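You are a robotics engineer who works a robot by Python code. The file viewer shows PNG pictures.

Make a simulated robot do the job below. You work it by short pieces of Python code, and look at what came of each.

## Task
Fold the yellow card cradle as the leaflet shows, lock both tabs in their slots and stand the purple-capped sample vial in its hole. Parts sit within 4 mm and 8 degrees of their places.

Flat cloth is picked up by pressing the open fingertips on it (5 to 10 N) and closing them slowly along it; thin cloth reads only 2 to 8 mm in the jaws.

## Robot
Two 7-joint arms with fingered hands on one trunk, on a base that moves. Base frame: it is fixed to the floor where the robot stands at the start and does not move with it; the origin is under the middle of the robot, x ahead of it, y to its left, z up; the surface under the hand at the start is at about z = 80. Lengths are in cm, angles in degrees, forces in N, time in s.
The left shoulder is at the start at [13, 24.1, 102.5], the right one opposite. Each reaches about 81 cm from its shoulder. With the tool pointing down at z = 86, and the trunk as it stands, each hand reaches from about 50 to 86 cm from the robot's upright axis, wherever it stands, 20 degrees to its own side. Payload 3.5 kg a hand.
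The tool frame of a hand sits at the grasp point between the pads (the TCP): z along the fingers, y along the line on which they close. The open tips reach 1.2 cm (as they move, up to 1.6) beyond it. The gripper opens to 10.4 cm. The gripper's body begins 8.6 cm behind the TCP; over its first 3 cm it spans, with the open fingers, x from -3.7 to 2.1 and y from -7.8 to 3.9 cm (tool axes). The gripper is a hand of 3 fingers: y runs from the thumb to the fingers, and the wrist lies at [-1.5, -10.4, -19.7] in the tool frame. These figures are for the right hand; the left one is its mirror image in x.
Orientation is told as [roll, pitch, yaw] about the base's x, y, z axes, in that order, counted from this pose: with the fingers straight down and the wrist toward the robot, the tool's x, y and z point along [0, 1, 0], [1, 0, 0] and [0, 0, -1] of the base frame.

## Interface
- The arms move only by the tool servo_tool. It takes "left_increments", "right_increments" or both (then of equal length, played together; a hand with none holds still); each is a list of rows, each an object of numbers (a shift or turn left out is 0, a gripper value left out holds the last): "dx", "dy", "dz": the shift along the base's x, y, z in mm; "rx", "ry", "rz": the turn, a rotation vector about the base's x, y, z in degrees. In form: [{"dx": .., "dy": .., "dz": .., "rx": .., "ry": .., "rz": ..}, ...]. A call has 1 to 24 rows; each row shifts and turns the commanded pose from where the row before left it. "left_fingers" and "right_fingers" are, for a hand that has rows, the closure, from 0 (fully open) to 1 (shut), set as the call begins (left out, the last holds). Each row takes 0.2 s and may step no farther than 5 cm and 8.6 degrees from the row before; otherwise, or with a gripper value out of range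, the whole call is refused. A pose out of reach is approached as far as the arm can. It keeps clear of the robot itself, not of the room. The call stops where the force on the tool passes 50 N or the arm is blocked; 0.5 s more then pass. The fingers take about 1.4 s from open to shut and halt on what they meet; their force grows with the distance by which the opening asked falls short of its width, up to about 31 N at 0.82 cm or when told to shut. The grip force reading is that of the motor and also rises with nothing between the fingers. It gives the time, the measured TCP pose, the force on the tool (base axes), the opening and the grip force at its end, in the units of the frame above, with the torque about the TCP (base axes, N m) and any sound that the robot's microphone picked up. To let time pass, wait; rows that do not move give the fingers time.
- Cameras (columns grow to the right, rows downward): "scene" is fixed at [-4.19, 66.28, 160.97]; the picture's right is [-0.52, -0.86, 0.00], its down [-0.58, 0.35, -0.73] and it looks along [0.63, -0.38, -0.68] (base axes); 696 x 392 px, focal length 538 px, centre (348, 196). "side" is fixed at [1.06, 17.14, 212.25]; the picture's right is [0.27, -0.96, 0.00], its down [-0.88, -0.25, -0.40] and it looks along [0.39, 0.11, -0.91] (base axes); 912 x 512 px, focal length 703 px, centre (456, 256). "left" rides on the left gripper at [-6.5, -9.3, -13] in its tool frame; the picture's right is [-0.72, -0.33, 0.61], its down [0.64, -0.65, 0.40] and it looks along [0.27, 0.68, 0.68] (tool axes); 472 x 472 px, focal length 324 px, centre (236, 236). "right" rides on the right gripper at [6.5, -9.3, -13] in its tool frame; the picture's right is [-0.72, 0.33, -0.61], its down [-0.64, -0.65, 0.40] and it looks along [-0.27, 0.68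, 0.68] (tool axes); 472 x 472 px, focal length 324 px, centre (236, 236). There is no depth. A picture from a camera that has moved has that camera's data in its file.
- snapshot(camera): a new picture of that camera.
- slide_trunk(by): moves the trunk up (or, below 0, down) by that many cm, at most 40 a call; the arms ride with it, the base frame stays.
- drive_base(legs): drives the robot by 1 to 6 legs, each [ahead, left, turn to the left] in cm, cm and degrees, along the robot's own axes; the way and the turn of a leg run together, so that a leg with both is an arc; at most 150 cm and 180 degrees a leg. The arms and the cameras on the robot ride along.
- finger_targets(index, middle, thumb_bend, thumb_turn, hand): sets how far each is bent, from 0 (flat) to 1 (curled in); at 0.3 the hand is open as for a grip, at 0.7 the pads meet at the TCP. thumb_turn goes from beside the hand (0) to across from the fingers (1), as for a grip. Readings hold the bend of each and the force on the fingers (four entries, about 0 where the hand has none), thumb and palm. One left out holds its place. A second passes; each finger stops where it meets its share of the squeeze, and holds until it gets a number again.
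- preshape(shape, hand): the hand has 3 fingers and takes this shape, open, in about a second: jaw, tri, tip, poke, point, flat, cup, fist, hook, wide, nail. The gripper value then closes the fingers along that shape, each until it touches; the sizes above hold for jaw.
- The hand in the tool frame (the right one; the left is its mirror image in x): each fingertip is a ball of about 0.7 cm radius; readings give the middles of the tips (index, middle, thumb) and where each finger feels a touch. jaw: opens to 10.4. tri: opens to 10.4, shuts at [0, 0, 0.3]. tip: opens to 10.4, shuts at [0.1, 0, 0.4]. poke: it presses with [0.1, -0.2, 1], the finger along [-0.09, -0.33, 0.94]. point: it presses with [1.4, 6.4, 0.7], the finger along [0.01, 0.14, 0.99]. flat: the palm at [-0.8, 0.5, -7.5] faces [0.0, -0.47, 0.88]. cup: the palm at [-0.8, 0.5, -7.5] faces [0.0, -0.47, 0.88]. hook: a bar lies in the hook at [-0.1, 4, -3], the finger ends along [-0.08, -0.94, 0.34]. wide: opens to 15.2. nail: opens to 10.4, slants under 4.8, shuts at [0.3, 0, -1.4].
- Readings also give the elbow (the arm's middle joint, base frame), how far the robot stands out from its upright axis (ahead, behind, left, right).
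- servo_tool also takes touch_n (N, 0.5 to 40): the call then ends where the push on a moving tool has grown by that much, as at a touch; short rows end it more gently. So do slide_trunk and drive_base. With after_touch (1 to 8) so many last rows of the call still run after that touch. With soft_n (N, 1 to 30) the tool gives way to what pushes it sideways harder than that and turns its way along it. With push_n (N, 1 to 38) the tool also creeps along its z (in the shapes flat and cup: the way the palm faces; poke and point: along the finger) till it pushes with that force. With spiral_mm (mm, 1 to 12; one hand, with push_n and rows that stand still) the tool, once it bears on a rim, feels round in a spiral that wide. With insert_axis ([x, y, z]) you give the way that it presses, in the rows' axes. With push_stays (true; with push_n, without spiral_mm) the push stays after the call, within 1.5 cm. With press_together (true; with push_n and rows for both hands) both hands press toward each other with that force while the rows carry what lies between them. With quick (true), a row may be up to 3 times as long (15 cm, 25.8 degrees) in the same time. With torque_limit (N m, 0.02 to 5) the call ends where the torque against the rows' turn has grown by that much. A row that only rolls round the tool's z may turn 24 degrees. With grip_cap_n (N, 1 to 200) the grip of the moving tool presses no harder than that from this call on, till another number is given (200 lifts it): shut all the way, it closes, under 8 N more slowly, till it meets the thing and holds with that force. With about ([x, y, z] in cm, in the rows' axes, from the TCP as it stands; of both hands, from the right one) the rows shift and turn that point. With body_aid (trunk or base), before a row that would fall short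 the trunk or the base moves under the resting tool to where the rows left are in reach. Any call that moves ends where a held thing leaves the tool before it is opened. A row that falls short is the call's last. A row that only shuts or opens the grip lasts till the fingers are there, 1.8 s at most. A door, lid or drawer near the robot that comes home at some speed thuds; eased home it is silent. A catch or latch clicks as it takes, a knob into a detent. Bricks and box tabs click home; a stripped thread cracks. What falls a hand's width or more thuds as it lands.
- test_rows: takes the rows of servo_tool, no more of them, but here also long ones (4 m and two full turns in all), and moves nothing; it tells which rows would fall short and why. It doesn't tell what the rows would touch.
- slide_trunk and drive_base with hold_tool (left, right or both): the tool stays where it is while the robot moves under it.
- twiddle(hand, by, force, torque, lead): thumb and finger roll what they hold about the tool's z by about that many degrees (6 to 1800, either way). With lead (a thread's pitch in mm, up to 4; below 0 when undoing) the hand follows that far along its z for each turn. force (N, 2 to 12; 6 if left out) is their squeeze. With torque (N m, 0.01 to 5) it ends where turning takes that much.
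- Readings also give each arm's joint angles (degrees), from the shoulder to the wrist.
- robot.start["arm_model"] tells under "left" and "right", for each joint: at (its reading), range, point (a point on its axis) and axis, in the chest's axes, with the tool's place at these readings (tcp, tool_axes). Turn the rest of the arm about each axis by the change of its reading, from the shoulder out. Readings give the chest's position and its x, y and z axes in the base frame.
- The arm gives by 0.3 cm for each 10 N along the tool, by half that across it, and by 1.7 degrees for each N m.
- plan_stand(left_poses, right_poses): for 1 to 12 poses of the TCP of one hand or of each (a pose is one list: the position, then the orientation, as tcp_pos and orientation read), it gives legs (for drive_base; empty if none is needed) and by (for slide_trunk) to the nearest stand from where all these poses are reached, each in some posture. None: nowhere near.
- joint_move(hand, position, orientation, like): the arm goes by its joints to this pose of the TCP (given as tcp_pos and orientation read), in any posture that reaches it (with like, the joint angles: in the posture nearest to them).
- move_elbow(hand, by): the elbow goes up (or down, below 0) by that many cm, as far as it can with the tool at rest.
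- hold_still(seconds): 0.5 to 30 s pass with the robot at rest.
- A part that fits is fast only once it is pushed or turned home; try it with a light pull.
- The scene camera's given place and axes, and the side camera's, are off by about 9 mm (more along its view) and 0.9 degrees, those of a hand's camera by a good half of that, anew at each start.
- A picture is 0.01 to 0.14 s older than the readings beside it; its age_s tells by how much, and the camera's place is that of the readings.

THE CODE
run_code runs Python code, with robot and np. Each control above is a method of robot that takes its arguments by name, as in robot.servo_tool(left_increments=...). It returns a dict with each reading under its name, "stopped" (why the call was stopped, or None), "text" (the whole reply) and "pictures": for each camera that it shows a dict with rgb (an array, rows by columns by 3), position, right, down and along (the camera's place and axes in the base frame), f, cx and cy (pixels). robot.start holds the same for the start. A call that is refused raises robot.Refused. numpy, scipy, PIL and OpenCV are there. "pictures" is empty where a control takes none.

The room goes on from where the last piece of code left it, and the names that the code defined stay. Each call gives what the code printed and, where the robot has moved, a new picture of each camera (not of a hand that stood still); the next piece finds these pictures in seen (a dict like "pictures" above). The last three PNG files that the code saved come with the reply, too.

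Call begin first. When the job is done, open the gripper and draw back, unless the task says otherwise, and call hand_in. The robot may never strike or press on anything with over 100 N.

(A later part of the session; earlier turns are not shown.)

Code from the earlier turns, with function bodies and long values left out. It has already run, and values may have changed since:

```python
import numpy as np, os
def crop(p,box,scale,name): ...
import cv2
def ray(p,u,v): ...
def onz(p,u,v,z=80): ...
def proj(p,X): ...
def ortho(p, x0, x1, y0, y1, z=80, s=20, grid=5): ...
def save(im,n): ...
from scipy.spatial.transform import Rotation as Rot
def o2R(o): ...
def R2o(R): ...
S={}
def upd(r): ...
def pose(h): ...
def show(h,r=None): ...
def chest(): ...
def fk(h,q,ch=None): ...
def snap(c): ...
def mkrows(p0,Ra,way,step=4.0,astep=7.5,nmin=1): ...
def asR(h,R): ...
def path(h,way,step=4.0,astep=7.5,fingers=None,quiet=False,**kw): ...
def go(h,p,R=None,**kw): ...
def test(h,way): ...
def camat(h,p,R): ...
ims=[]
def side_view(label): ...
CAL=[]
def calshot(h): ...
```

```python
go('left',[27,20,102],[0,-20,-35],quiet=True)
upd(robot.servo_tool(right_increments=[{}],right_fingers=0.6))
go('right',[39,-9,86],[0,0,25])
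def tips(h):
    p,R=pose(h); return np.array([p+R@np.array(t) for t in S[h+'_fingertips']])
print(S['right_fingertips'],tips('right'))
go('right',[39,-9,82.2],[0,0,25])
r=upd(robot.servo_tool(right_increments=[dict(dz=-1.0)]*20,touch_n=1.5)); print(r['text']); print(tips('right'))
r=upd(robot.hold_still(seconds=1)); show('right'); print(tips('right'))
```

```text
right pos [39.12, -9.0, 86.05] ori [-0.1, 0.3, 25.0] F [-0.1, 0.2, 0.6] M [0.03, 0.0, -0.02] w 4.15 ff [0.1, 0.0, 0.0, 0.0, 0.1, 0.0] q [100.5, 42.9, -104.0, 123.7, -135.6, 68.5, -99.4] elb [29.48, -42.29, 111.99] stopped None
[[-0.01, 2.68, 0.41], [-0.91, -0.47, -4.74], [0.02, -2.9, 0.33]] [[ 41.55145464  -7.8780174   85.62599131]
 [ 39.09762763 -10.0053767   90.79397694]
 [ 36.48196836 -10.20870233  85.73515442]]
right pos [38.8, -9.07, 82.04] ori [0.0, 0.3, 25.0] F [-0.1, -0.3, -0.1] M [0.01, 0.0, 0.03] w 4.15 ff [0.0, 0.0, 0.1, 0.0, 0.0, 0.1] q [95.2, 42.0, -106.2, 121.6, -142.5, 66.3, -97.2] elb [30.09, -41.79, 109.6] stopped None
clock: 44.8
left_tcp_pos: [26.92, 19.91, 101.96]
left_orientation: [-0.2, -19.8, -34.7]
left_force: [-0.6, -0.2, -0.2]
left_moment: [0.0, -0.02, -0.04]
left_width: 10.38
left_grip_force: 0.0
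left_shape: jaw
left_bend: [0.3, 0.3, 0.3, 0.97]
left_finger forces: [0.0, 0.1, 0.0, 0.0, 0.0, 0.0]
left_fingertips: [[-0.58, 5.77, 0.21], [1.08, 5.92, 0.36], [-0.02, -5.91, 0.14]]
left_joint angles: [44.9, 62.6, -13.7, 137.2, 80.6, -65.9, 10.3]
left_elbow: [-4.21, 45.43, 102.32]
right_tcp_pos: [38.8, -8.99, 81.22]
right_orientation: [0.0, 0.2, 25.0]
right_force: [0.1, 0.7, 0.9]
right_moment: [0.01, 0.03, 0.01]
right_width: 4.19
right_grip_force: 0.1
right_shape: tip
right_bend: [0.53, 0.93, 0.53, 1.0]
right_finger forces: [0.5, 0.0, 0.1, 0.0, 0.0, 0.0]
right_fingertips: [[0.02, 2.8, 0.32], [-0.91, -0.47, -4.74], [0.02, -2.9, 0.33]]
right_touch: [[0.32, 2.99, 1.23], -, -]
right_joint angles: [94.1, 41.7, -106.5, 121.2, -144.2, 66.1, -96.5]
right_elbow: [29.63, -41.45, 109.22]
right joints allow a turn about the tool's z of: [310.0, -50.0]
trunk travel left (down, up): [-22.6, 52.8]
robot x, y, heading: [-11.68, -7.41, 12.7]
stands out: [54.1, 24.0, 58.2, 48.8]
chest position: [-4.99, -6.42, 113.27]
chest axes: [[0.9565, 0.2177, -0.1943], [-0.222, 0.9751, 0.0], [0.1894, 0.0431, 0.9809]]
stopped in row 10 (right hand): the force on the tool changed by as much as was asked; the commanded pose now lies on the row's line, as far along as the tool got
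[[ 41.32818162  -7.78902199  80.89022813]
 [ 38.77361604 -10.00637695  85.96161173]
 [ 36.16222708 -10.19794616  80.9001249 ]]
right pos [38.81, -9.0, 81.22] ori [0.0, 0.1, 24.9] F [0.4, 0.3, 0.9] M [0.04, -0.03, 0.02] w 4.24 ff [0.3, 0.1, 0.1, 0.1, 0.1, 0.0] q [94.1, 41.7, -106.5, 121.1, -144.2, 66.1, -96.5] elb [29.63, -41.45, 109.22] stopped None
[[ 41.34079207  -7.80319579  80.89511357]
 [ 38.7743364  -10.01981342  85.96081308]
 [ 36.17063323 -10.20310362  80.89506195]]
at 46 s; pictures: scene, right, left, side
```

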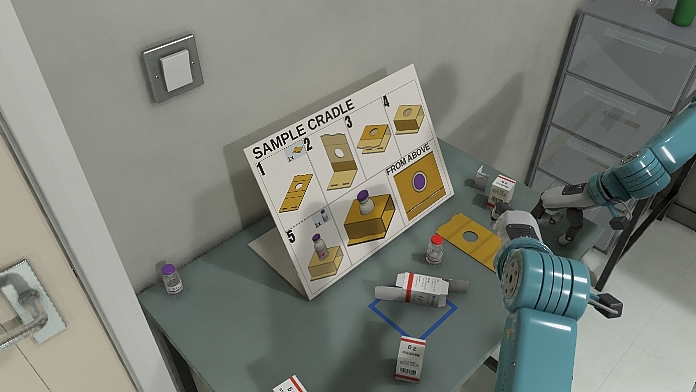

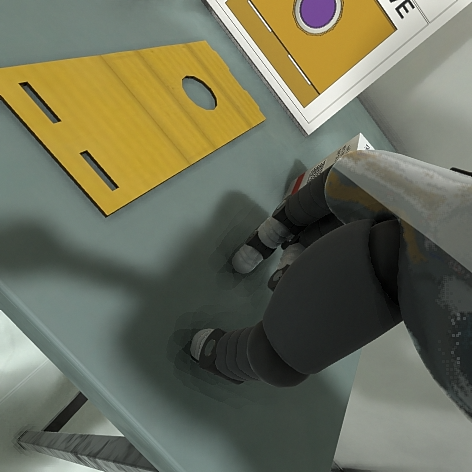

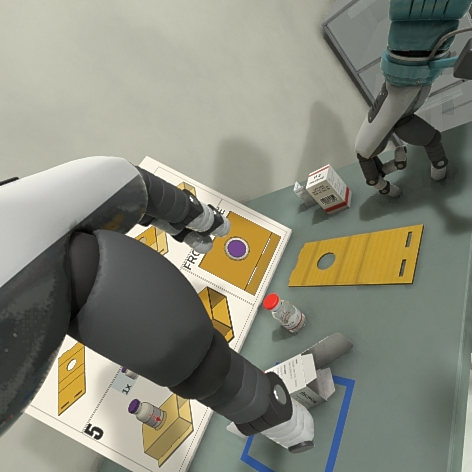

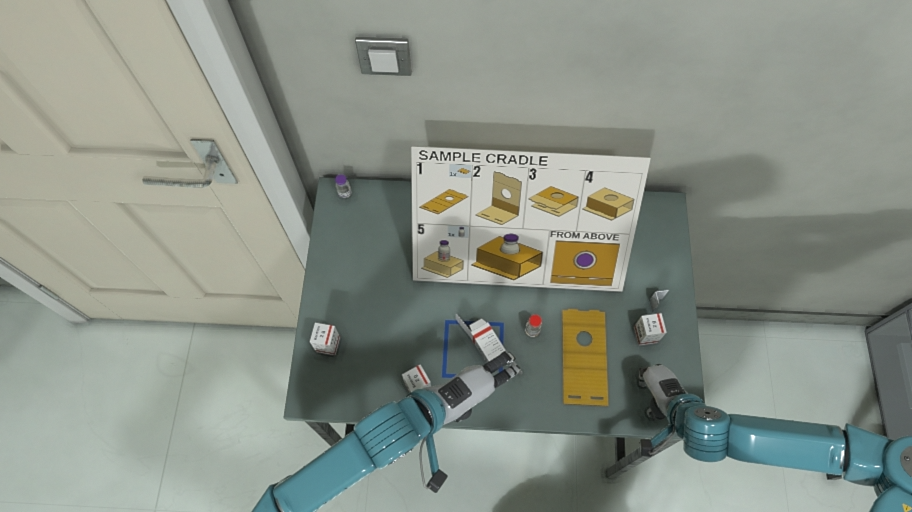

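```python
calshot('right'); calshot('left')
go('right',[38.8,-9,86],[0,0,25],quiet=True)
from scipy.optimize import least_squares
from scipy.ndimage import map_coordinates, gaussian_filter
def corr(p,c6):
    B=np.array([p['right'],p['down'],p['along']]).T
    B2=B@Rot.from_rotvec(np.radians(c6[3:])).as_matrix()
    d=dict(p); d['position']=np.array(p['position'])+B@c6[:3]; d['right'],d['down'],d['along']=B2.T
    return d
def cardpts(D):
    w,L,t,a,b,s0,s1,c,d,uh,rh=D
    P=[];N=[]  # N points out of the yellow
    def seg(p0,p1,n,k):
        for s in np.linspace(.15,.85,k): P.append(np.array(p0)*(1-s)+np.array(p1)*s);N.append(n)
    seg((0,-w),(0,w),(-1,0),12)
    for g in(1,-1):
        seg((-2,g*w),(L+2,g*w),(0,g),18)
        seg((L+t,g*a),(L+t,g*b),(1,0),3); seg((L,g*b),(L,g*w),(1,0),2)
        seg((s0,g*c),(s0,g*d),(1,0),4);seg((s1,g*c),(s1,g*d),(-1,0),4)
        P.append(np.array([(s0+s1)/2,g*c]));N.append((0,g));P.append(np.array([(s0+s1)/2,g*d]));N.append((0,-g))
    seg((L,-a),(L,a),(1,0),3)
    for th in np.arange(0,360,15):
        n=np.array([np.cos(np.radians(th)),np.sin(np.radians(th))]);P.append(np.array([uh,0])+rh*n);N.append(-n)
    return np.array(P,float),np.array(N,float)
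def c2w(cp,P,z):
    c,s=np.cos(np.radians(cp[2])),np.sin(np.radians(cp[2]))
    P=np.asarray(P,float)
    return np.stack([cp[0]+c*P[...,0]-s*P[...,1],cp[1]+s*P[...,0]+c*P[...,1],np.zeros(P.shape[:-1])+z],-1)
def yel(p):
    if 'Y' not in p:
        im=p['rgb'].astype(float); p['Y']=gaussian_filter(np.clip(im[...,0]-im[...,2],-20,255),0.5)
    return p['Y']
def findedges(p,pc,X,XN,rng):
    uv=proj(pc,X); t=proj(pc,X+np.cross(XN-X,[0,0,1.]))-uv; t/=np.linalg.norm(t,axis=1)[:,None]
    n=np.stack([t[:,1],-t[:,0]],1); n*=np.sign(((proj(pc,XN)-uv)*n).sum(1))[:,None]
    s=np.arange(-rng,rng+.01,.2); Q=uv[:,None]+s[None,:,None]*n[:,None]
    val=map_coordinates(yel(p),[Q[...,1]-.5,Q[...,0]-.5],order=1,cval=np.nan)
    g=-(val[:,5:]-val[:,:-5]); g=np.nan_to_num(g); sc=(s[5:]+s[:-5])/2
    k=g.argmax(1); ok=(g.max(1)>18)&~np.isnan(val).any(1)&(k>0)&(k<len(sc)-1)
    wgt=np.clip(g-0.6*g.max(1)[:,None],0,None)*(np.abs(sc[None]-sc[k][:,None])<1.3)
    off=(wgt*sc).sum(1)/(wgt.sum(1)+1e-9)
    return uv+off[:,None]*n,n,ok
D=np.array([4.2,18.8,.25,1.2,3.1,1.0,1.45,.9,3.3,12.9,1.53]); cp=np.array([34.9,2.0,12.6]); zt=80.2
CC={'left':np.zeros(6),'right':np.zeros(6)}
def unpack(x): return x[:3],x[3],x[4:15],{'left':x[15:21],'right':x[21:27]}
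x=np.concatenate([cp,[zt],D,CC['left'],CC['right']]); x0=x.copy()
for rng in(10,8,5,3,2,2):
    cp,zt,D,CC=unpack(x); P_,N_=cardpts(D)
    obs=[findedges(p,corr(p,CC[p['hand']]),c2w(cp,P_,zt),c2w(cp,P_+.05*N_,zt),rng) for p in CAL]
    def res(x):
        cp,zt,D,CC=unpack(x); P_,_=cardpts(D); X=c2w(cp,P_,zt); out=[]
        for p,(e,n,ok) in zip(CAL,obs): out.append((((proj(corr(p,CC[p['hand']]),X)-e)*n).sum(1))[ok])
        out+= [(x[15:18])/.3*2,(x[18:21])/.4*2,(x[21:24])/.3*2,(x[24:27])/.4*2,[(zt-80.2)/.05*2],(D-x0[4:15])*(20 if rng>4 else .5)]
        return np.concatenate(out)
    s=least_squares(res,x,loss='soft_l1',f_scale=.7); x=s.x
    print(rng,np.median(np.abs(s.fun)),len(s.fun))
cp,zt,D,CC=unpack(x); np.set_printoptions(precision=2,suppress=True,linewidth=160); print(cp,zt,D,CC)
def cardview(p,cp,z,u0=-1,u1=20,v0=-5,v1=5,s=40):
    vv=v1-(np.arange(int((v1-v0)*s))+.5)/s; uu=u1-(np.arange(int((u1-u0)*s))+.5)/s
    V,U=np.meshgrid(vv,uu); uv=proj(corr(p,CC[p['hand']]),c2w(cp,np.stack([U,V],-1),z))
    im=cv2.remap(np.ascontiguousarray(p['rgb']),(uv[...,0]-.5).astype(np.float32),(uv[...,1]-.5).astype(np.float32),cv2.INTER_CUBIC)
    for u in range(int(u0)+1,int(u1)):
        r=int((u1-u)*s);cv2.line(im,(0,r),(14,r),(255,0,0),1);cv2.putText(im,str(u),(15,r+4),0,.4,(255,0,0),1)
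    return im
save(np.hstack([cardview(CAL[i],cp,zt) for i in(2,9,7,6)]),'a.png')
```

```text
10 0.27015127057136223 1056
8 0.2514225023456555 1091
5 0.25368971130825213 1092
3 0.24420310167170337 1093
2 0.2350221803606121 1087
2 0.22990679023692293 1082
[34.43  1.72 13.43] 80.20058973493784 [ 4.18 18.52  0.28  1.2   3.1   1.15  1.61  0.91  3.26 12.81  1.51] {'left': array([ 0.09, -0.15,  0.17, -0.6 ,  0.08, -1.04]), 'right': array([-0.29,  0.16, -0.06,  0.  , -0.5 , -0.61])}
at 47 s; pictures: scene, right, side, a.png
```

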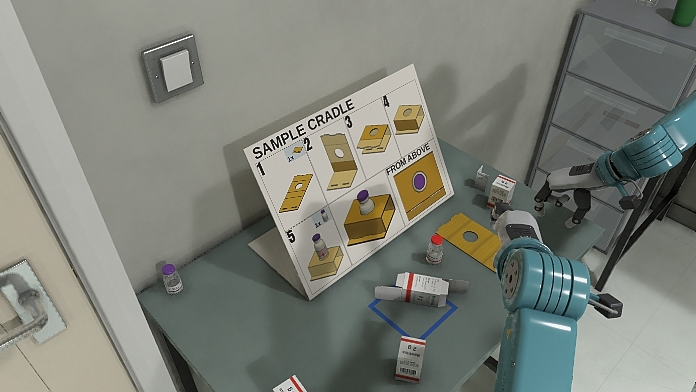

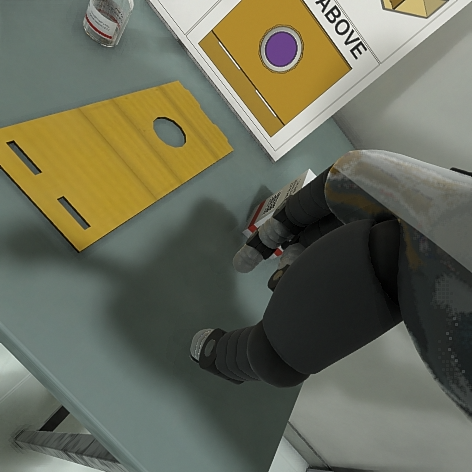

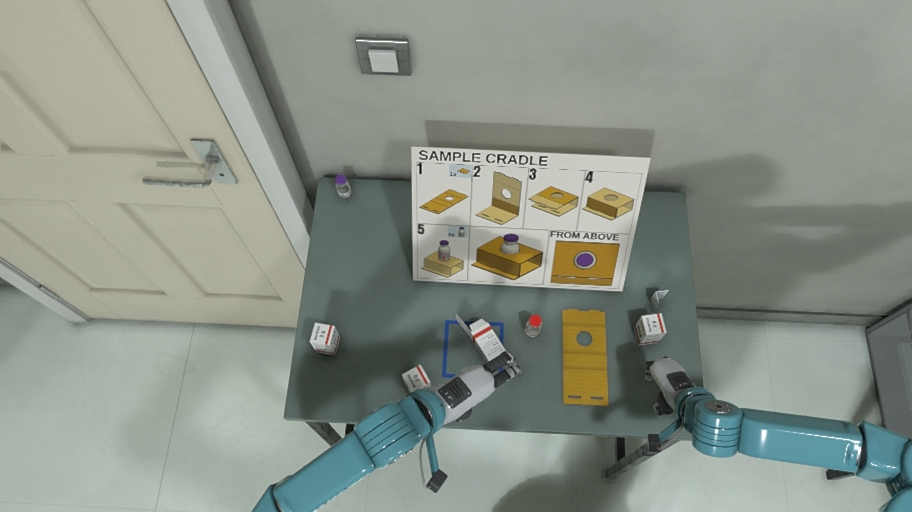

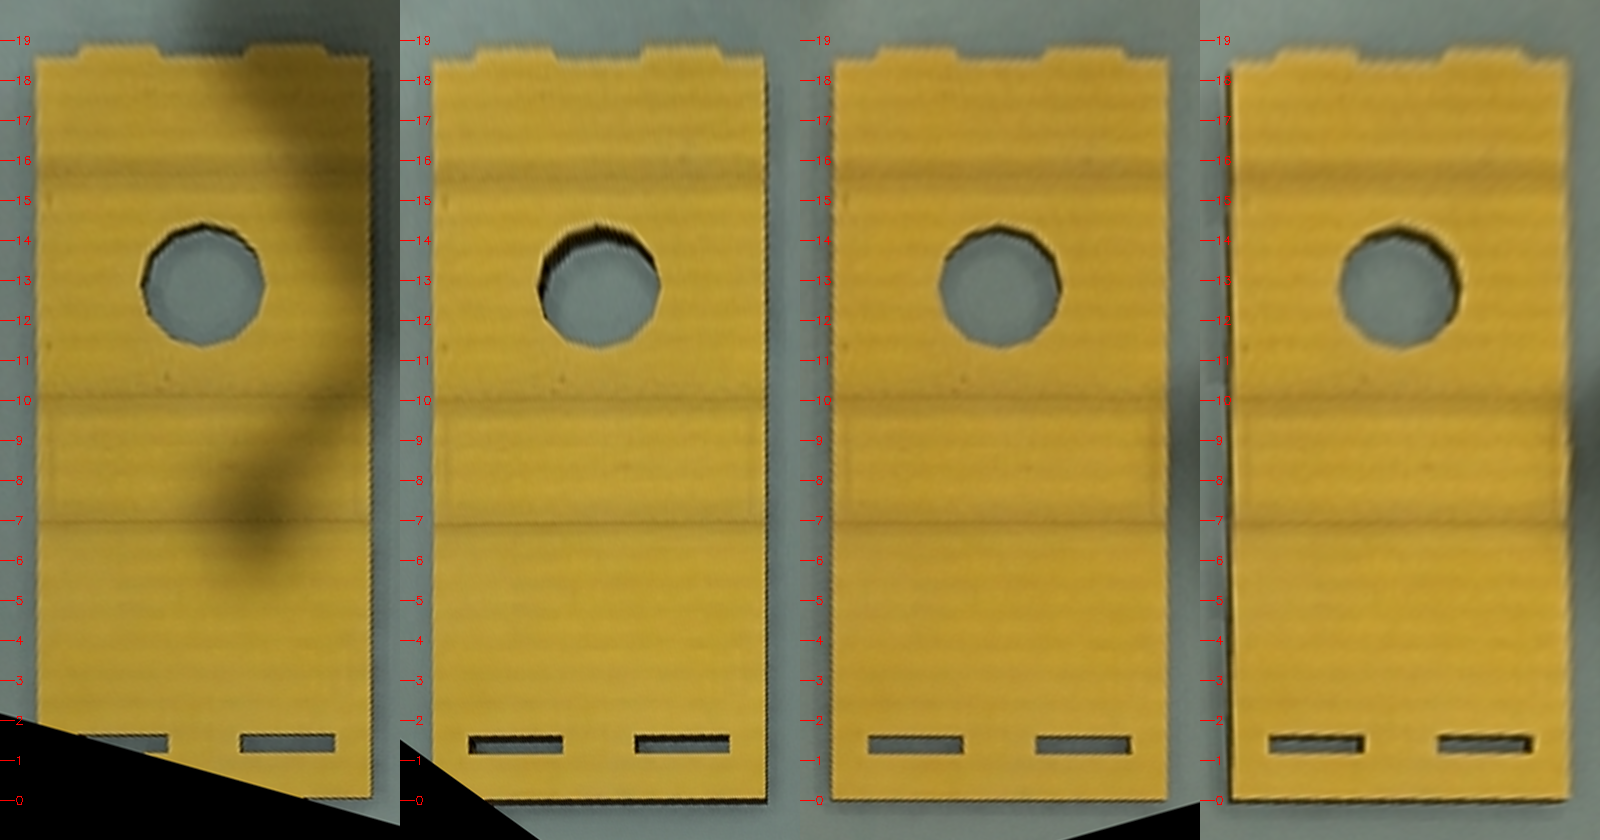

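```python
H1,H2,H3,LE,LT,TH=6.95,10.03,15.6,18.52,18.8,0.3
def cw(u,v,z,c=None): return c2w(cp if c is None else c,np.array([u,v]),80+z)
def wc(X,c=None):
    c=cp if c is None else c
    X=np.asarray(X,float); co,si=np.cos(np.radians(c[2])),np.sin(np.radians(c[2])); dx=X[...,0]-c[0];dy=X[...,1]-c[1]
    return np.stack([co*dx+si*dy,-si*dx+co*dy,X[...,2]-80],-1)
im=ortho(corr(CAL[5],CC['right']),24,62,-24,22,s=20)
cpn=np.array([35.75,-8.8,43.])
pl=c2w(cpn,np.array([[0,-4.18],[18.8,-4.18],[18.8,4.18],[0,4.18]]),80)
cv2.polylines(im,[np.stack([(22-pl[:,1])*20,(62-pl[:,0])*20],1).astype(np.int32)],True,(255,0,0),1)
save(im,'a.png')
upd(robot.servo_tool(right_increments=[{}],right_fingers=0.12))
path('right',[([38.8,-6,89],[0,0,20]),(cw(10.3,0,8),[0,0,cp[2]]),(cw(10.3,0,2.6),[0,0,cp[2]])],step=3)
print(S['right_fingertips'],wc(tips('right')))
```

```text
right pos [44.36, 4.02, 82.6] ori [0.2, -0.2, 13.4] F [0.1, 0.5, -0.2] M [0.03, -0.05, 0.04] w 9.06 ff [0.0, 0.1, 0.0, 0.0, 0.0, 0.0] q [94.5, 13.6, -101.3, 90.4, -135.0, 72.2, -91.9] elb [32.2, -27.04, 108.46] stopped None
[[0.07, 5.22, 0.44], [-0.91, -0.47, -4.74], [0.0, -5.41, 0.31]] [[15.42 -0.    2.18]
 [ 9.71 -1.    7.34]
 [ 4.79 -0.07  2.27]]
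at 50 s; pictures: scene, right, side, a.png
```

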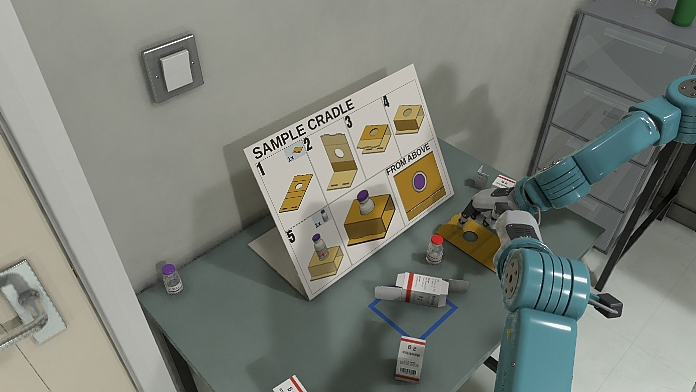

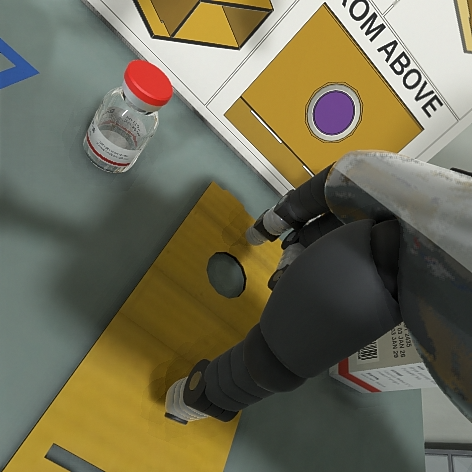

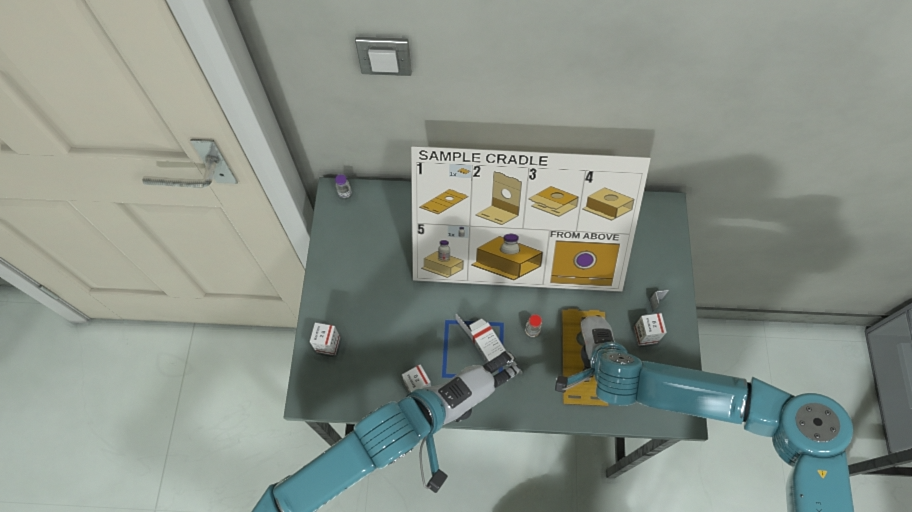

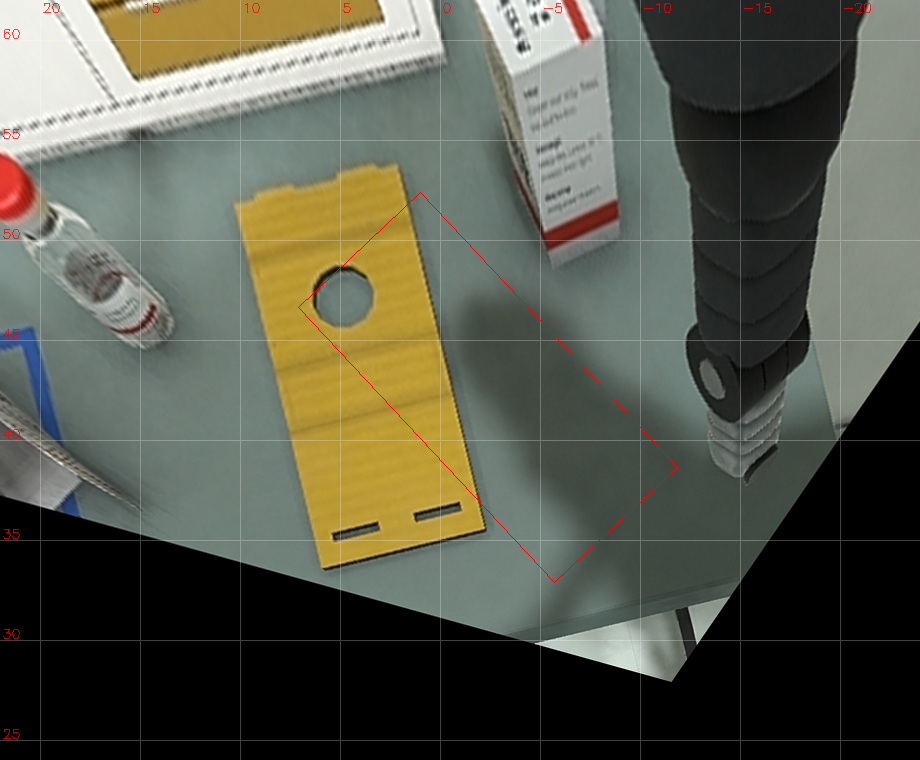

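```python
go('right',cw(10.9,0,2.2),[0,-0.4,cp[2]],quiet=True)
r=upd(robot.servo_tool(right_increments=[dict(dz=-0.8)]*16,touch_n=2.5)); show('right'); print(S.get('right_touch'),wc(tips('right')))
p0,Ra=pose('right'); rel=wc(p0)
p1=c2w(cpn,rel[:2],p0[2]); print(p0,p1)
d=(p1-p0); dy=cpn[2]-cp[2]
rows=[dict(dx=d[0]*10/18,dy=d[1]*10/18,rz=dy/18)]*6
r=upd(robot.servo_tool(right_increments=rows,push_n=3)); show('right'); print(r['text'][-400:])
```

```text
right pos [45.04, 4.23, 81.33] ori [-0.1, -0.5, 13.4] F [0.9, 0.2, 0.7] M [-0.01, 0.05, -0.01] w 9.27 ff [0.3, 0.0, 0.1, 0.1, 0.9, 0.0] q [93.3, 12.5, -102.2, 87.6, -136.2, 70.6, -92.2] elb [32.01, -26.36, 108.14] stopped stopped in row 15 (right hand): the force on the tool changed by as much as was asked; the commanded pose now lies on the row's line, as far along as the tool got
[None, None, [0.0, -5.41, 1.0]] [[16.23  0.03  0.96]
 [10.39 -0.93  6.07]
 [ 5.5  -0.02  0.97]]
[45.04  4.23 81.33] [43.74 -1.38 81.33]
right pos [44.58, 2.31, 81.51] ori [-0.2, -0.5, 23.4] F [0.4, -0.8, 0.8] M [-0.04, 0.02, 0.01] w 9.28 ff [0.6, 0.1, 0.0, 0.1, 0.5, 0.0] q [94.4, 19.0, -103.4, 93.6, -136.0, 63.6, -100.1] elb [32.43, -29.77, 108.58] stopped None
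4.4, 19.0, -103.4, 93.6, -136.0, 63.6, -100.1]
right_elbow: [32.43, -29.77, 108.58]
right joints allow a turn about the tool's z of: [100.0, -40.0]
trunk travel left (down, up): [-22.6, 52.8]
robot x, y, heading: [-11.68, -7.41, 12.7]
stands out: [62.9, 24.0, 58.2, 37.7]
chest position: [-4.98, -6.42, 113.27]
chest axes: [[0.9565, 0.2177, -0.1943], [-0.2219, 0.9751, 0.0], [0.1895, 0.0431, 0.9809]]
at 56 s; pictures: scene, right, side
```

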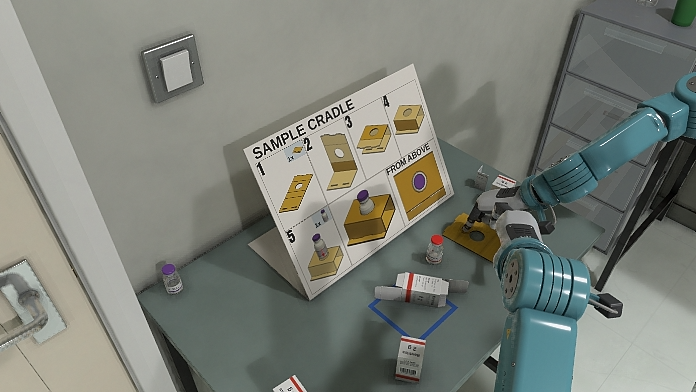

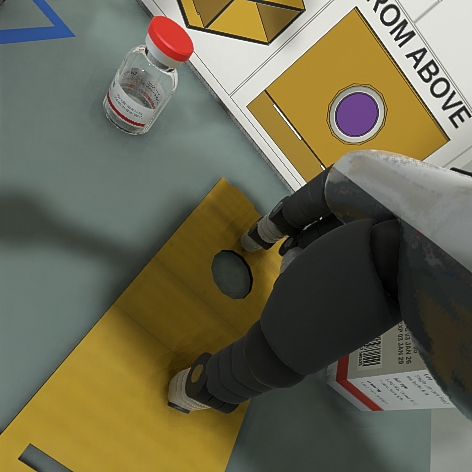

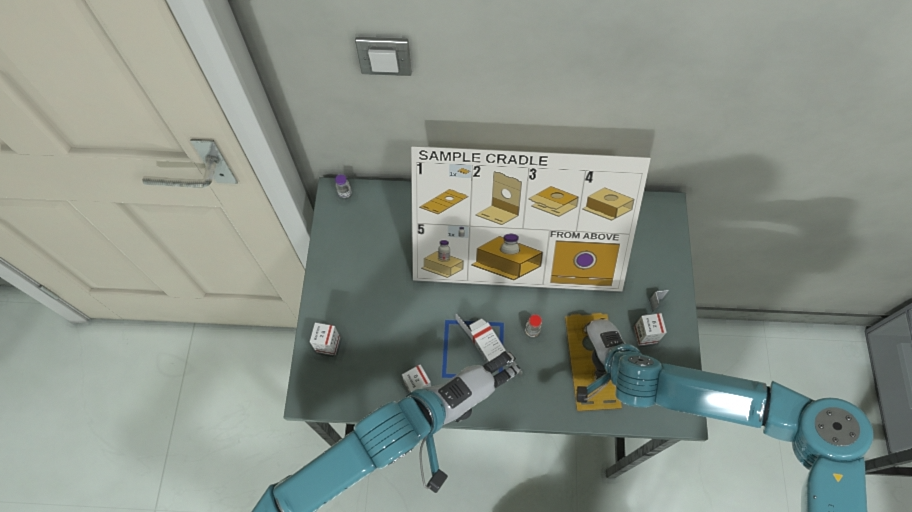

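```python
p0,Ra=pose('right'); d=p1-p0; dy=cpn[2]+1-S['right_orientation'][2]
rows=[dict(dx=d[0]*10/12,dy=d[1]*10/12,rz=dy/12)]*12
r=upd(robot.servo_tool(right_increments=rows,push_n=3)); show('right')
go('right',pose('right')[0]+[0,0,5],quiet=True)
go('right',cw(6,-8,9,cpn),[0,0,55])
def fitflat(shots,cp0):
    c=np.array(cp0,float); P_,N_=cardpts(D)
    for rng in(14,8,4,2):
        pcs=[corr(p,CC[p['hand']]) for p in shots]
        obs=[findedges(p,pc,c2w(c,P_,zt),c2w(c,P_+.05*N_,zt),rng) for p,pc in zip(shots,pcs)]
        f=lambda c:np.concatenate([(((proj(pc,c2w(c,P_,zt))-e)*n).sum(1))[ok] for pc,(e,n,ok) in zip(pcs,obs)])
        s=least_squares(f,c,loss='soft_l1',f_scale=.7);c=s.x
    print('fit',c,np.median(np.abs(s.fun)),len(s.fun)); return c
def shot(h):
    p=snap(h); p['pose']=pose(h); p['hand']=h; return p
cp_start=cp.copy()
sh=[shot('right'),shot('left')]
fitflat(sh[:1],cpn);fitflat(sh[1:],cpn)
cp=fitflat(sh,cpn)
save(np.hstack([cardview(p,cp,zt) for p in sh]),'a.png')
```

```text
right pos [43.74, -1.32, 81.51] ori [-0.3, -0.2, 43.8] F [-0.3, 0.2, 3.2] M [-0.07, 0.12, -0.04] w 9.3 ff [0.5, 0.0, 0.1, 0.0, 2.9, 0.0] q [97.2, 29.9, -106.9, 100.0, -129.7, 47.3, -122.1] elb [31.94, -35.56, 110.11] stopped None
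right pos [45.6, -10.52, 89.16] ori [-0.1, -0.2, 54.9] F [-0.9, -0.4, 0.3] M [0.03, -0.02, 0.04] w 9.26 ff [0.0, 0.0, 0.1, 0.1, 0.1, 0.0] q [108.2, 47.9, -106.8, 105.4, -101.8, 42.1, -158.4] elb [28.45, -44.63, 114.66] stopped None
fit [34.86 -6.63 34.95] 0.10704425229072882 83
fit [35.05 -6.39 35.1 ] 0.16525353416833263 105
fit [34.92 -6.59 35.03] 0.32005431018602193 147
at 60 s; pictures: scene, right, side, a.png
```

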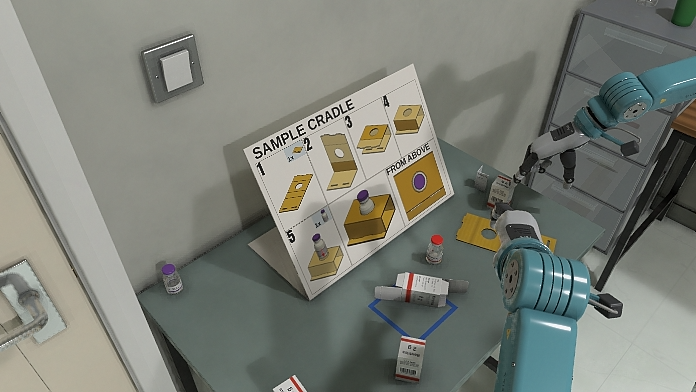

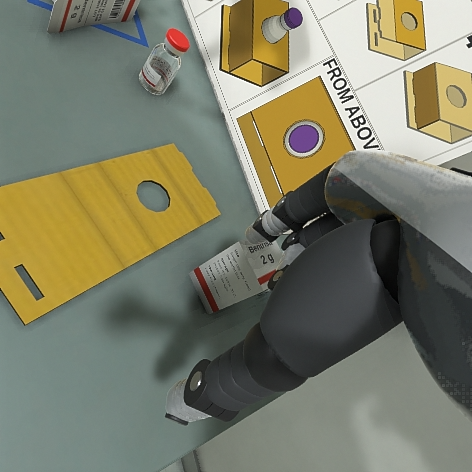

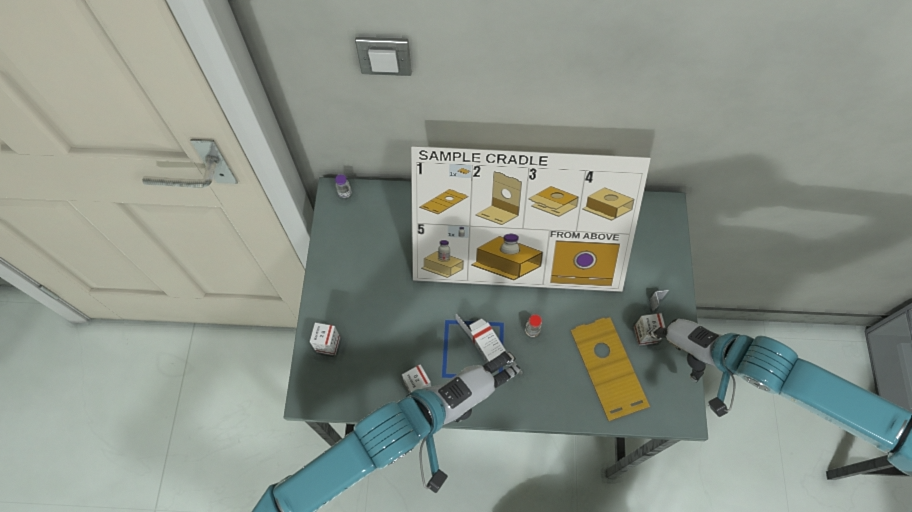

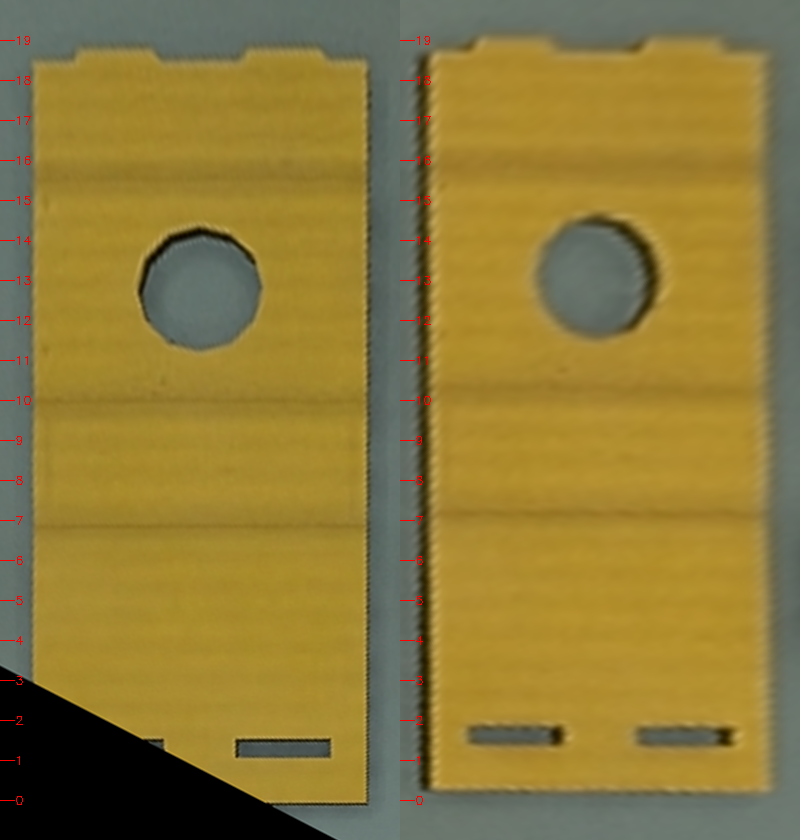

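```python
go('right',pose('right')[0]+[0,0,3],quiet=True)
go('right',cw(5,-9,14),[0,0,35],quiet=True)
upd(robot.preshape(shape='point',hand='left')); print(S['left_fingertips'],S['left_bend'])
def axes(c=None):
    c=cp if c is None else c
    a=np.radians(c[2]); return np.array([np.cos(a),np.sin(a),0]),np.array([-np.sin(a),np.cos(a),0]),np.array([0,0,1.])
def nrm(a): a=np.array(a,float); return a/np.linalg.norm(a)
def holdR(al,rho,yaw=0):
    eu,ev,ez=axes([0,0,cp[2]+yaw]); al,rho=np.radians([al,rho])
    f=-ev*np.cos(al)-ez*np.sin(al); x1=-ez*np.cos(al)+ev*np.sin(al); y1=eu
    x2=x1*np.cos(rho)-y1*np.sin(rho); y2=y1*np.cos(rho)+x1*np.sin(rho)
    ft=nrm([-0.1,0.36,0.93]); xt=nrm(np.array([1,0,0])-ft[0]*ft); yt=np.cross(ft,xt)
    return np.array([x2,y2,f]).T@np.array([xt,yt,ft])
def tcp_for(h,i,X,R): return np.array(X)-R@np.array(S[h+'_fingertips'][i])
for al,rho in[(20,45),(25,30),(20,70)]:
    R=holdR(al,rho); pt=tcp_for('left',0,cw(5.6,2.2,1.2),R)
    print(al,rho,R2o(R),pt,'wrist',wc(pt+R@[1.5,-10.4,-19.7]),'cam',wc(pt+R@[-6.5,-9.3,-13]),wc(np.array([pt+R@t for t in S['left_fingertips']])))
    test('left',[(pt+[0,0,12],R),(pt,R)])
```

```text
[[-1.35, 6.66, -0.09], [1.05, -0.75, -5.55], [-1.67, 4.43, -2.3]] [0.26, 0.98, 0.32, 0.54]
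20 45 [-77.47  50.04  25.78] [33.38 -3.69 85.45] wrist [-0.92 23.28 15.22] cam [ 3.25 14.22 18.46] [[5.6  2.2  1.2 ]
 [0.97 8.88 6.14]
 [5.12 4.39 3.42]]
every row is in reach
left fingertips at the last pose, as now bent (base frame): [[38.2, -1.5, 81.3], [30.6, 1.2, 86.1], [36.6, 0.0, 83.6]]
25 30 [-67.79  37.06  26.72] [32.61 -3.93 84.19] wrist [-2.25 22.78 15.29] cam [ 0.2  13.1  18.52] [[5.6  2.2  1.2 ]
 [0.52 8.97 5.54]
 [4.79 4.26 3.45]]
every row is in reach
left fingertips at the last pose, as now bent (base frame): [[38.2, -1.6, 81.3], [30.2, 1.0, 85.6], [36.3, -0.4, 83.7]]
20 70 [-84.3   73.32  28.31] [35.4  -3.05 87.19] wrist [ 2.21 22.53 17.29] cam [ 8.59 14.27 18.33] [[5.6  2.2  1.2 ]
 [2.39 8.29 7.77]
 [5.73 4.37 3.49]]
every row is in reach
left fingertips at the last pose, as now bent (base frame): [[38.2, -1.5, 81.3], [32.2, 1.6, 87.8], [37.1, 0.3, 83.7]]
at 65 s; pictures: scene, right, left, side
```

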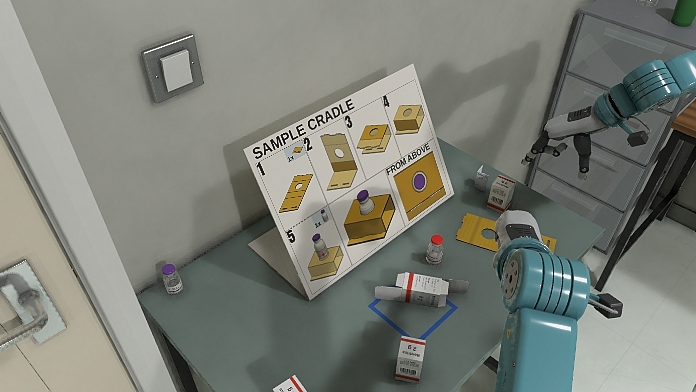

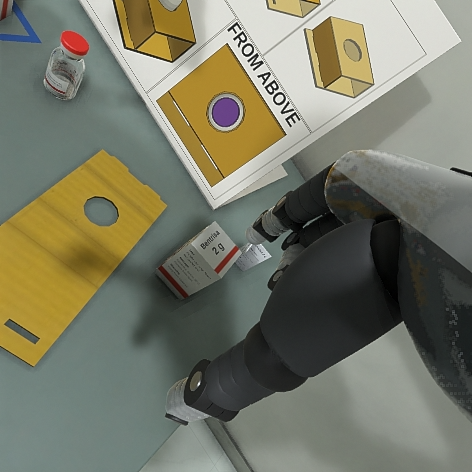

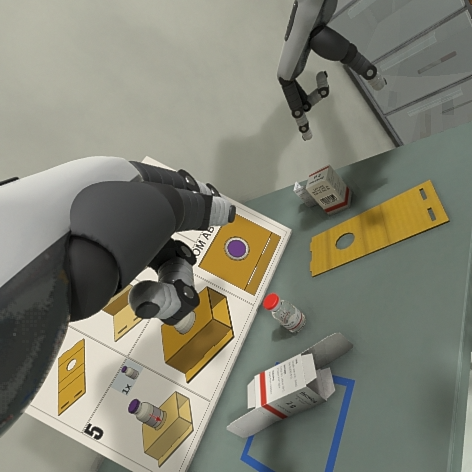

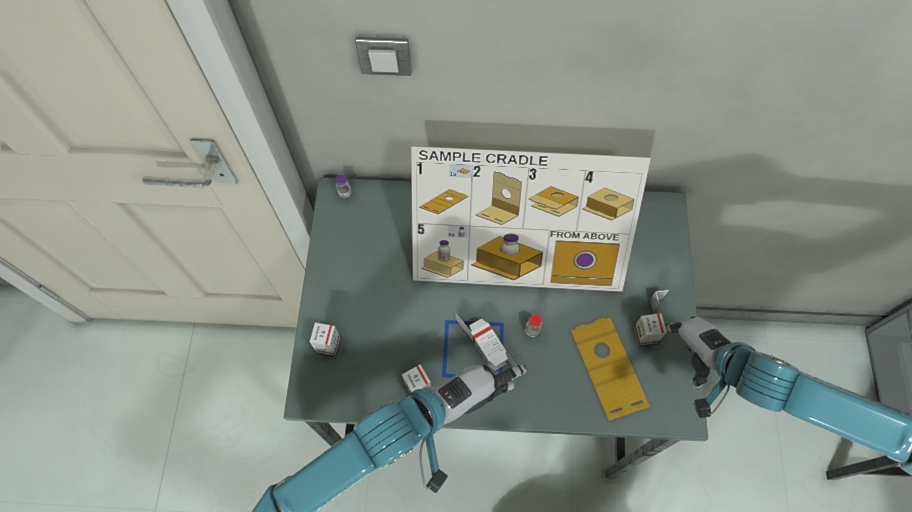

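```python
upd(robot.finger_targets(index=0.28,middle=0.95,thumb_bend=0.45,thumb_turn=1.0,hand='left')); upd(robot.hold_still(seconds=0.7)); print(S['left_fingertips'],S['left_bend'])
RH=holdR(20,45); pt=tcp_for('left',0,cw(5.6,2.2,1.2),RH)
path('left',[(pt+[-3,4,13],RH),(pt+[0,0,3],RH)],step=3)
print(wc(tips('left')))
go('right',cw(-3,-3,10),[0,-10,50])
```

```text
[[-0.62, 5.72, 0.31], [1.0, -1.07, -5.07], [-0.03, -3.96, 0.33]] [0.3, 0.95, 0.45, 1.0]
left pos [34.33, -3.03, 88.16] ori [-77.6, 49.9, 25.7] F [0.1, 0.1, -0.8] M [0.01, -0.01, -0.04] w 8.25 ff [0.0, 0.1, 0.0, 0.0, 0.0, 0.0] q [29.4, 17.0, -38.3, 120.5, 36.1, -66.8, 122.4] elb [1.2, 27.26, 85.76] stopped None
[[ 5.53  2.16  4.13]
 [ 1.8   8.45  9.05]
 [-1.04  3.35 11.16]]
right pos [34.04, -10.67, 89.99] ori [-0.2, -9.8, 50.2] F [0.4, 0.6, -0.7] M [0.0, 0.0, -0.01] w 9.26 ff [0.1, 0.0, 0.0, 0.1, 0.0, 0.0] q [106.2, 59.4, -108.5, 138.8, -140.0, 48.9, -118.2] elb [25.02, -49.33, 113.6] stopped None
at 72 s; pictures: scene, right, left, side
```

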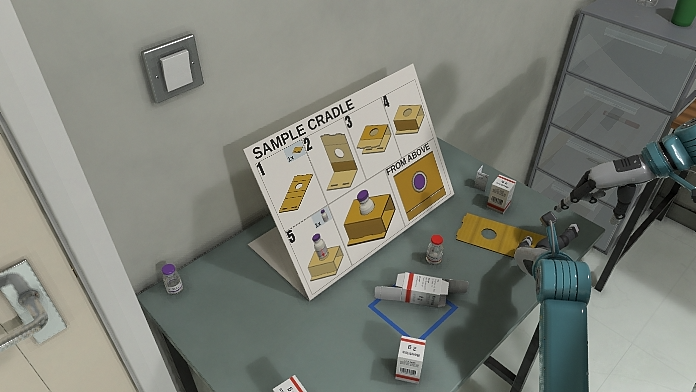

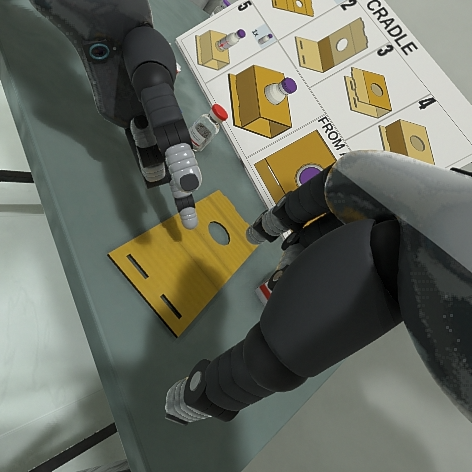

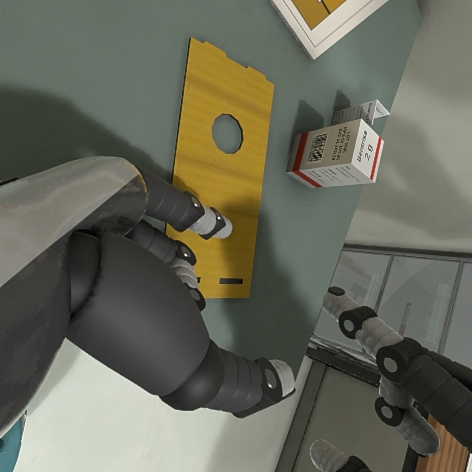

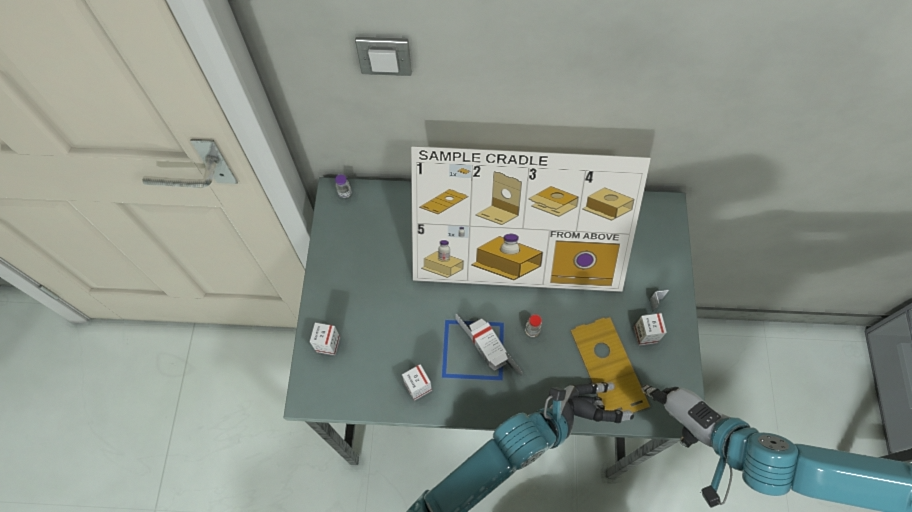

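```python
upd(robot.finger_targets(thumb_bend=0.95,thumb_turn=1.0,hand='left')); upd(robot.hold_still(seconds=0.7)); print(S['left_fingertips'],S['left_bend'],wc(tips('left')))
sh=[shot('right'),shot('left')]
fitflat(sh[:1],cp); cl=fitflat(sh[1:],cp)
pt=tcp_for('left',0,cw(5.6,2.0,1.9,cl),RH)
go('left',pt,RH,step=1)
r=upd(robot.servo_tool(left_increments=[dict(dz=-0.8)]*20,touch_n=3.0)); show('left'); print(S.get('left_touch'),wc(tips('left'),cl),S['left_fingertips'])
r=upd(robot.hold_still(seconds=1.5)); show('left');print(S.get('left_touch'),wc(tips('left'),cl),S['left_fingertips'])
```

```text
[[-0.64, 5.85, 0.24], [0.98, -1.07, -5.01], [-0.89, 3.05, -2.51]] [0.3, 0.95, 0.99, 0.95] [[5.66 2.22 4.05]
 [1.79 8.39 9.05]
 [4.93 5.   6.73]]
fit [34.86 -6.47 34.93] 0.22348639116301772 98
fit [35.03 -6.76 35.2 ] 0.3507586758937028 68
left pos [34.46, -3.2, 86.09] ori [-77.6, 49.9, 25.7] F [1.0, 1.5, 0.6] M [0.0, -0.03, -0.02] w 2.41 ff [0.0, 0.1, 0.0, 0.0, 0.0, 0.0] q [27.6, 17.1, -39.3, 117.3, 35.4, -62.7, 120.3] elb [0.05, 27.0, 85.22] stopped None
left pos [34.38, -3.43, 85.38] ori [-78.0, 49.4, 25.4] F [1.1, 0.2, 4.6] M [0.07, -0.28, -0.04] w 2.66 ff [4.0, 0.0, 0.1, 0.0, 0.0, 0.0] q [26.9, 16.9, -39.6, 116.5, 34.9, -61.1, 119.4] elb [-0.53, 26.56, 85.44] stopped stopped in row 14 (left hand): the force on the tool changed by as much as was asked; the commanded pose now lies on the row's line, as far along as the tool got
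[[-0.28, 7.04, 0.45], None, None] [[5.99 2.15 0.99]
 [1.63 8.23 6.25]
 [4.9  4.88 3.92]] [[-0.72, 6.39, 0.0], [0.98, -1.07, -5.01], [-0.93, 3.16, -2.6]]
left pos [34.37, -3.44, 85.35] ori [-78.0, 49.6, 25.5] F [0.9, -0.2, 3.9] M [0.05, -0.22, -0.02] w 2.65 ff [4.1, 0.0, 0.1, 0.1, 0.0, 0.1] q [26.9, 16.9, -39.6, 116.4, 35.0, -61.2, 119.5] elb [-0.53, 26.56, 85.44] stopped None
[[-0.38, 7.12, 0.37], None, None] [[5.88 2.04 1.03]
 [1.61 8.23 6.22]
 [4.86 4.88 3.89]] [[-0.76, 6.28, 0.13], [0.98, -1.07, -5.01], [-0.92, 3.14, -2.59]]
at 80 s; pictures: scene, left, side
```

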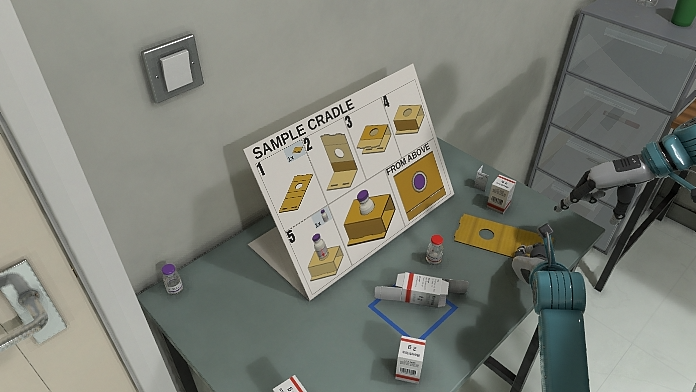

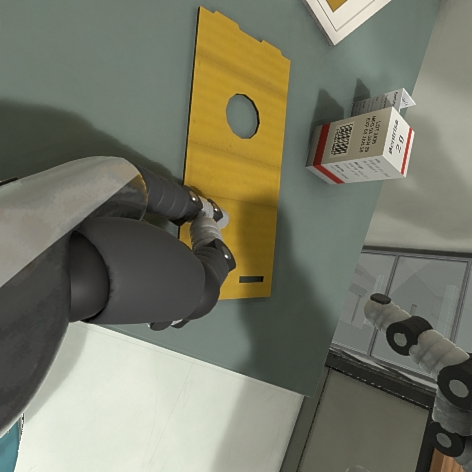

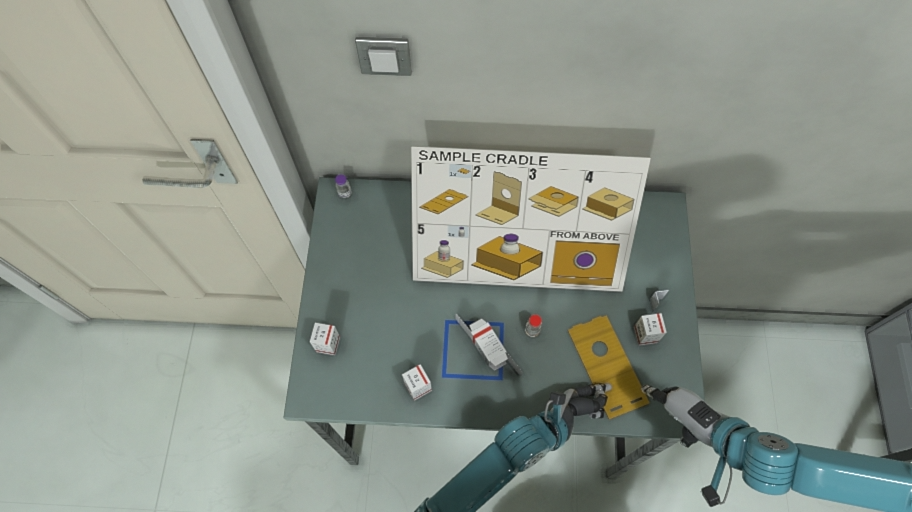

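```python
sh=[shot('right'),shot('left')]
cr=fitflat(sh[:1],cp); cl=fitflat(sh[1:],cp); cp=cr
upd(robot.preshape(shape='hook',hand='right'))
YW=cp[2]+15
path('right',[(cw(2,-7,13),[0,0,YW]),(cw(11,-3,11),[0,0,YW]),(cw(12,-1.5,7),[0,0,YW])],step=3)
def sideview2(label,x=0.0,h='right',cam='left',s=32):
    p=corr(shot(cam),CC[cam]); P0,R=pose(h)
    yy=9-(np.arange(14*s)+.5)/s; zz=-8+(np.arange(11*s)+.5)/s
    Y,Z=np.meshgrid(yy,zz); X=P0+Y[...,None]*R[:,1]+Z[...,None]*R[:,2]+x*R[:,0]
    uv=proj(p,X)
    im=cv2.remap(np.ascontiguousarray(p['rgb']),(uv[...,0]-.5).astype(np.float32),(uv[...,1]-.5).astype(np.float32),cv2.INTER_CUBIC)
    cv2.putText(im,label,(5,20),0,.7,(255,0,0),2); print(label,S[h+'_fingertips'],S[h+'_bend'])
    return im
ims=[sideview2('hook')]
for b in(0.72,0.78,0.84):
    upd(robot.finger_targets(index=b,middle=b,hand='right')); ims.append(sideview2(str(b)))
save(np.vstack([np.hstack(ims[:2]),np.hstack(ims[2:])]),'a.png'); show('left')
```

```text
fit [35.32 -6.41 37.17] 0.19937621353932142 96
fit [35.94 -6.86 37.82] 0.4029152475933348 64
right pos [45.84, -0.27, 87.01] ori [0.2, 0.1, 52.1] F [-0.4, -0.3, 0.1] M [0.0, 0.06, 0.01] w 4.02 ff [0.0, 0.0, 0.0, 0.0, 0.0, 0.0] q [105.3, 28.3, -108.4, 93.5, -109.4, 41.4, -142.4] elb [31.86, -34.88, 114.51] stopped None
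hook [[0.8, 3.35, -1.65], [-1.09, 3.68, -1.03], [4.9, 4.82, -4.21]] [0.59, 0.53, 0.78, 0.13]
0.72 [[0.64, 0.36, -0.6], [-1.12, 0.53, 0.09], [4.9, 4.82, -4.21]] [0.74, 0.71, 0.78, 0.13]
0.78 [[0.45, -0.87, -0.86], [-1.05, -0.8, -1.11], [4.9, 4.82, -4.21]] [0.78, 0.78, 0.78, 0.13]
0.84 [[0.37, -1.55, -2.43], [-1.05, -1.28, -2.51], [4.9, 4.82, -4.21]] [0.84, 0.84, 0.78, 0.13]
left pos [34.38, -3.31, 85.52] ori [-78.0, 49.6, 25.5] F [-0.9, -1.0, 3.7] M [0.02, -0.12, -0.01] w 2.59 ff [3.4, 0.0, 0.0, 0.1, 0.1, 0.0] q [26.7, 17.0, -39.7, 115.6, 35.3, -60.4, 118.9] elb [-0.31, 26.61, 85.63] stopped None
at 88 s; pictures: scene, right, side, a.png
```

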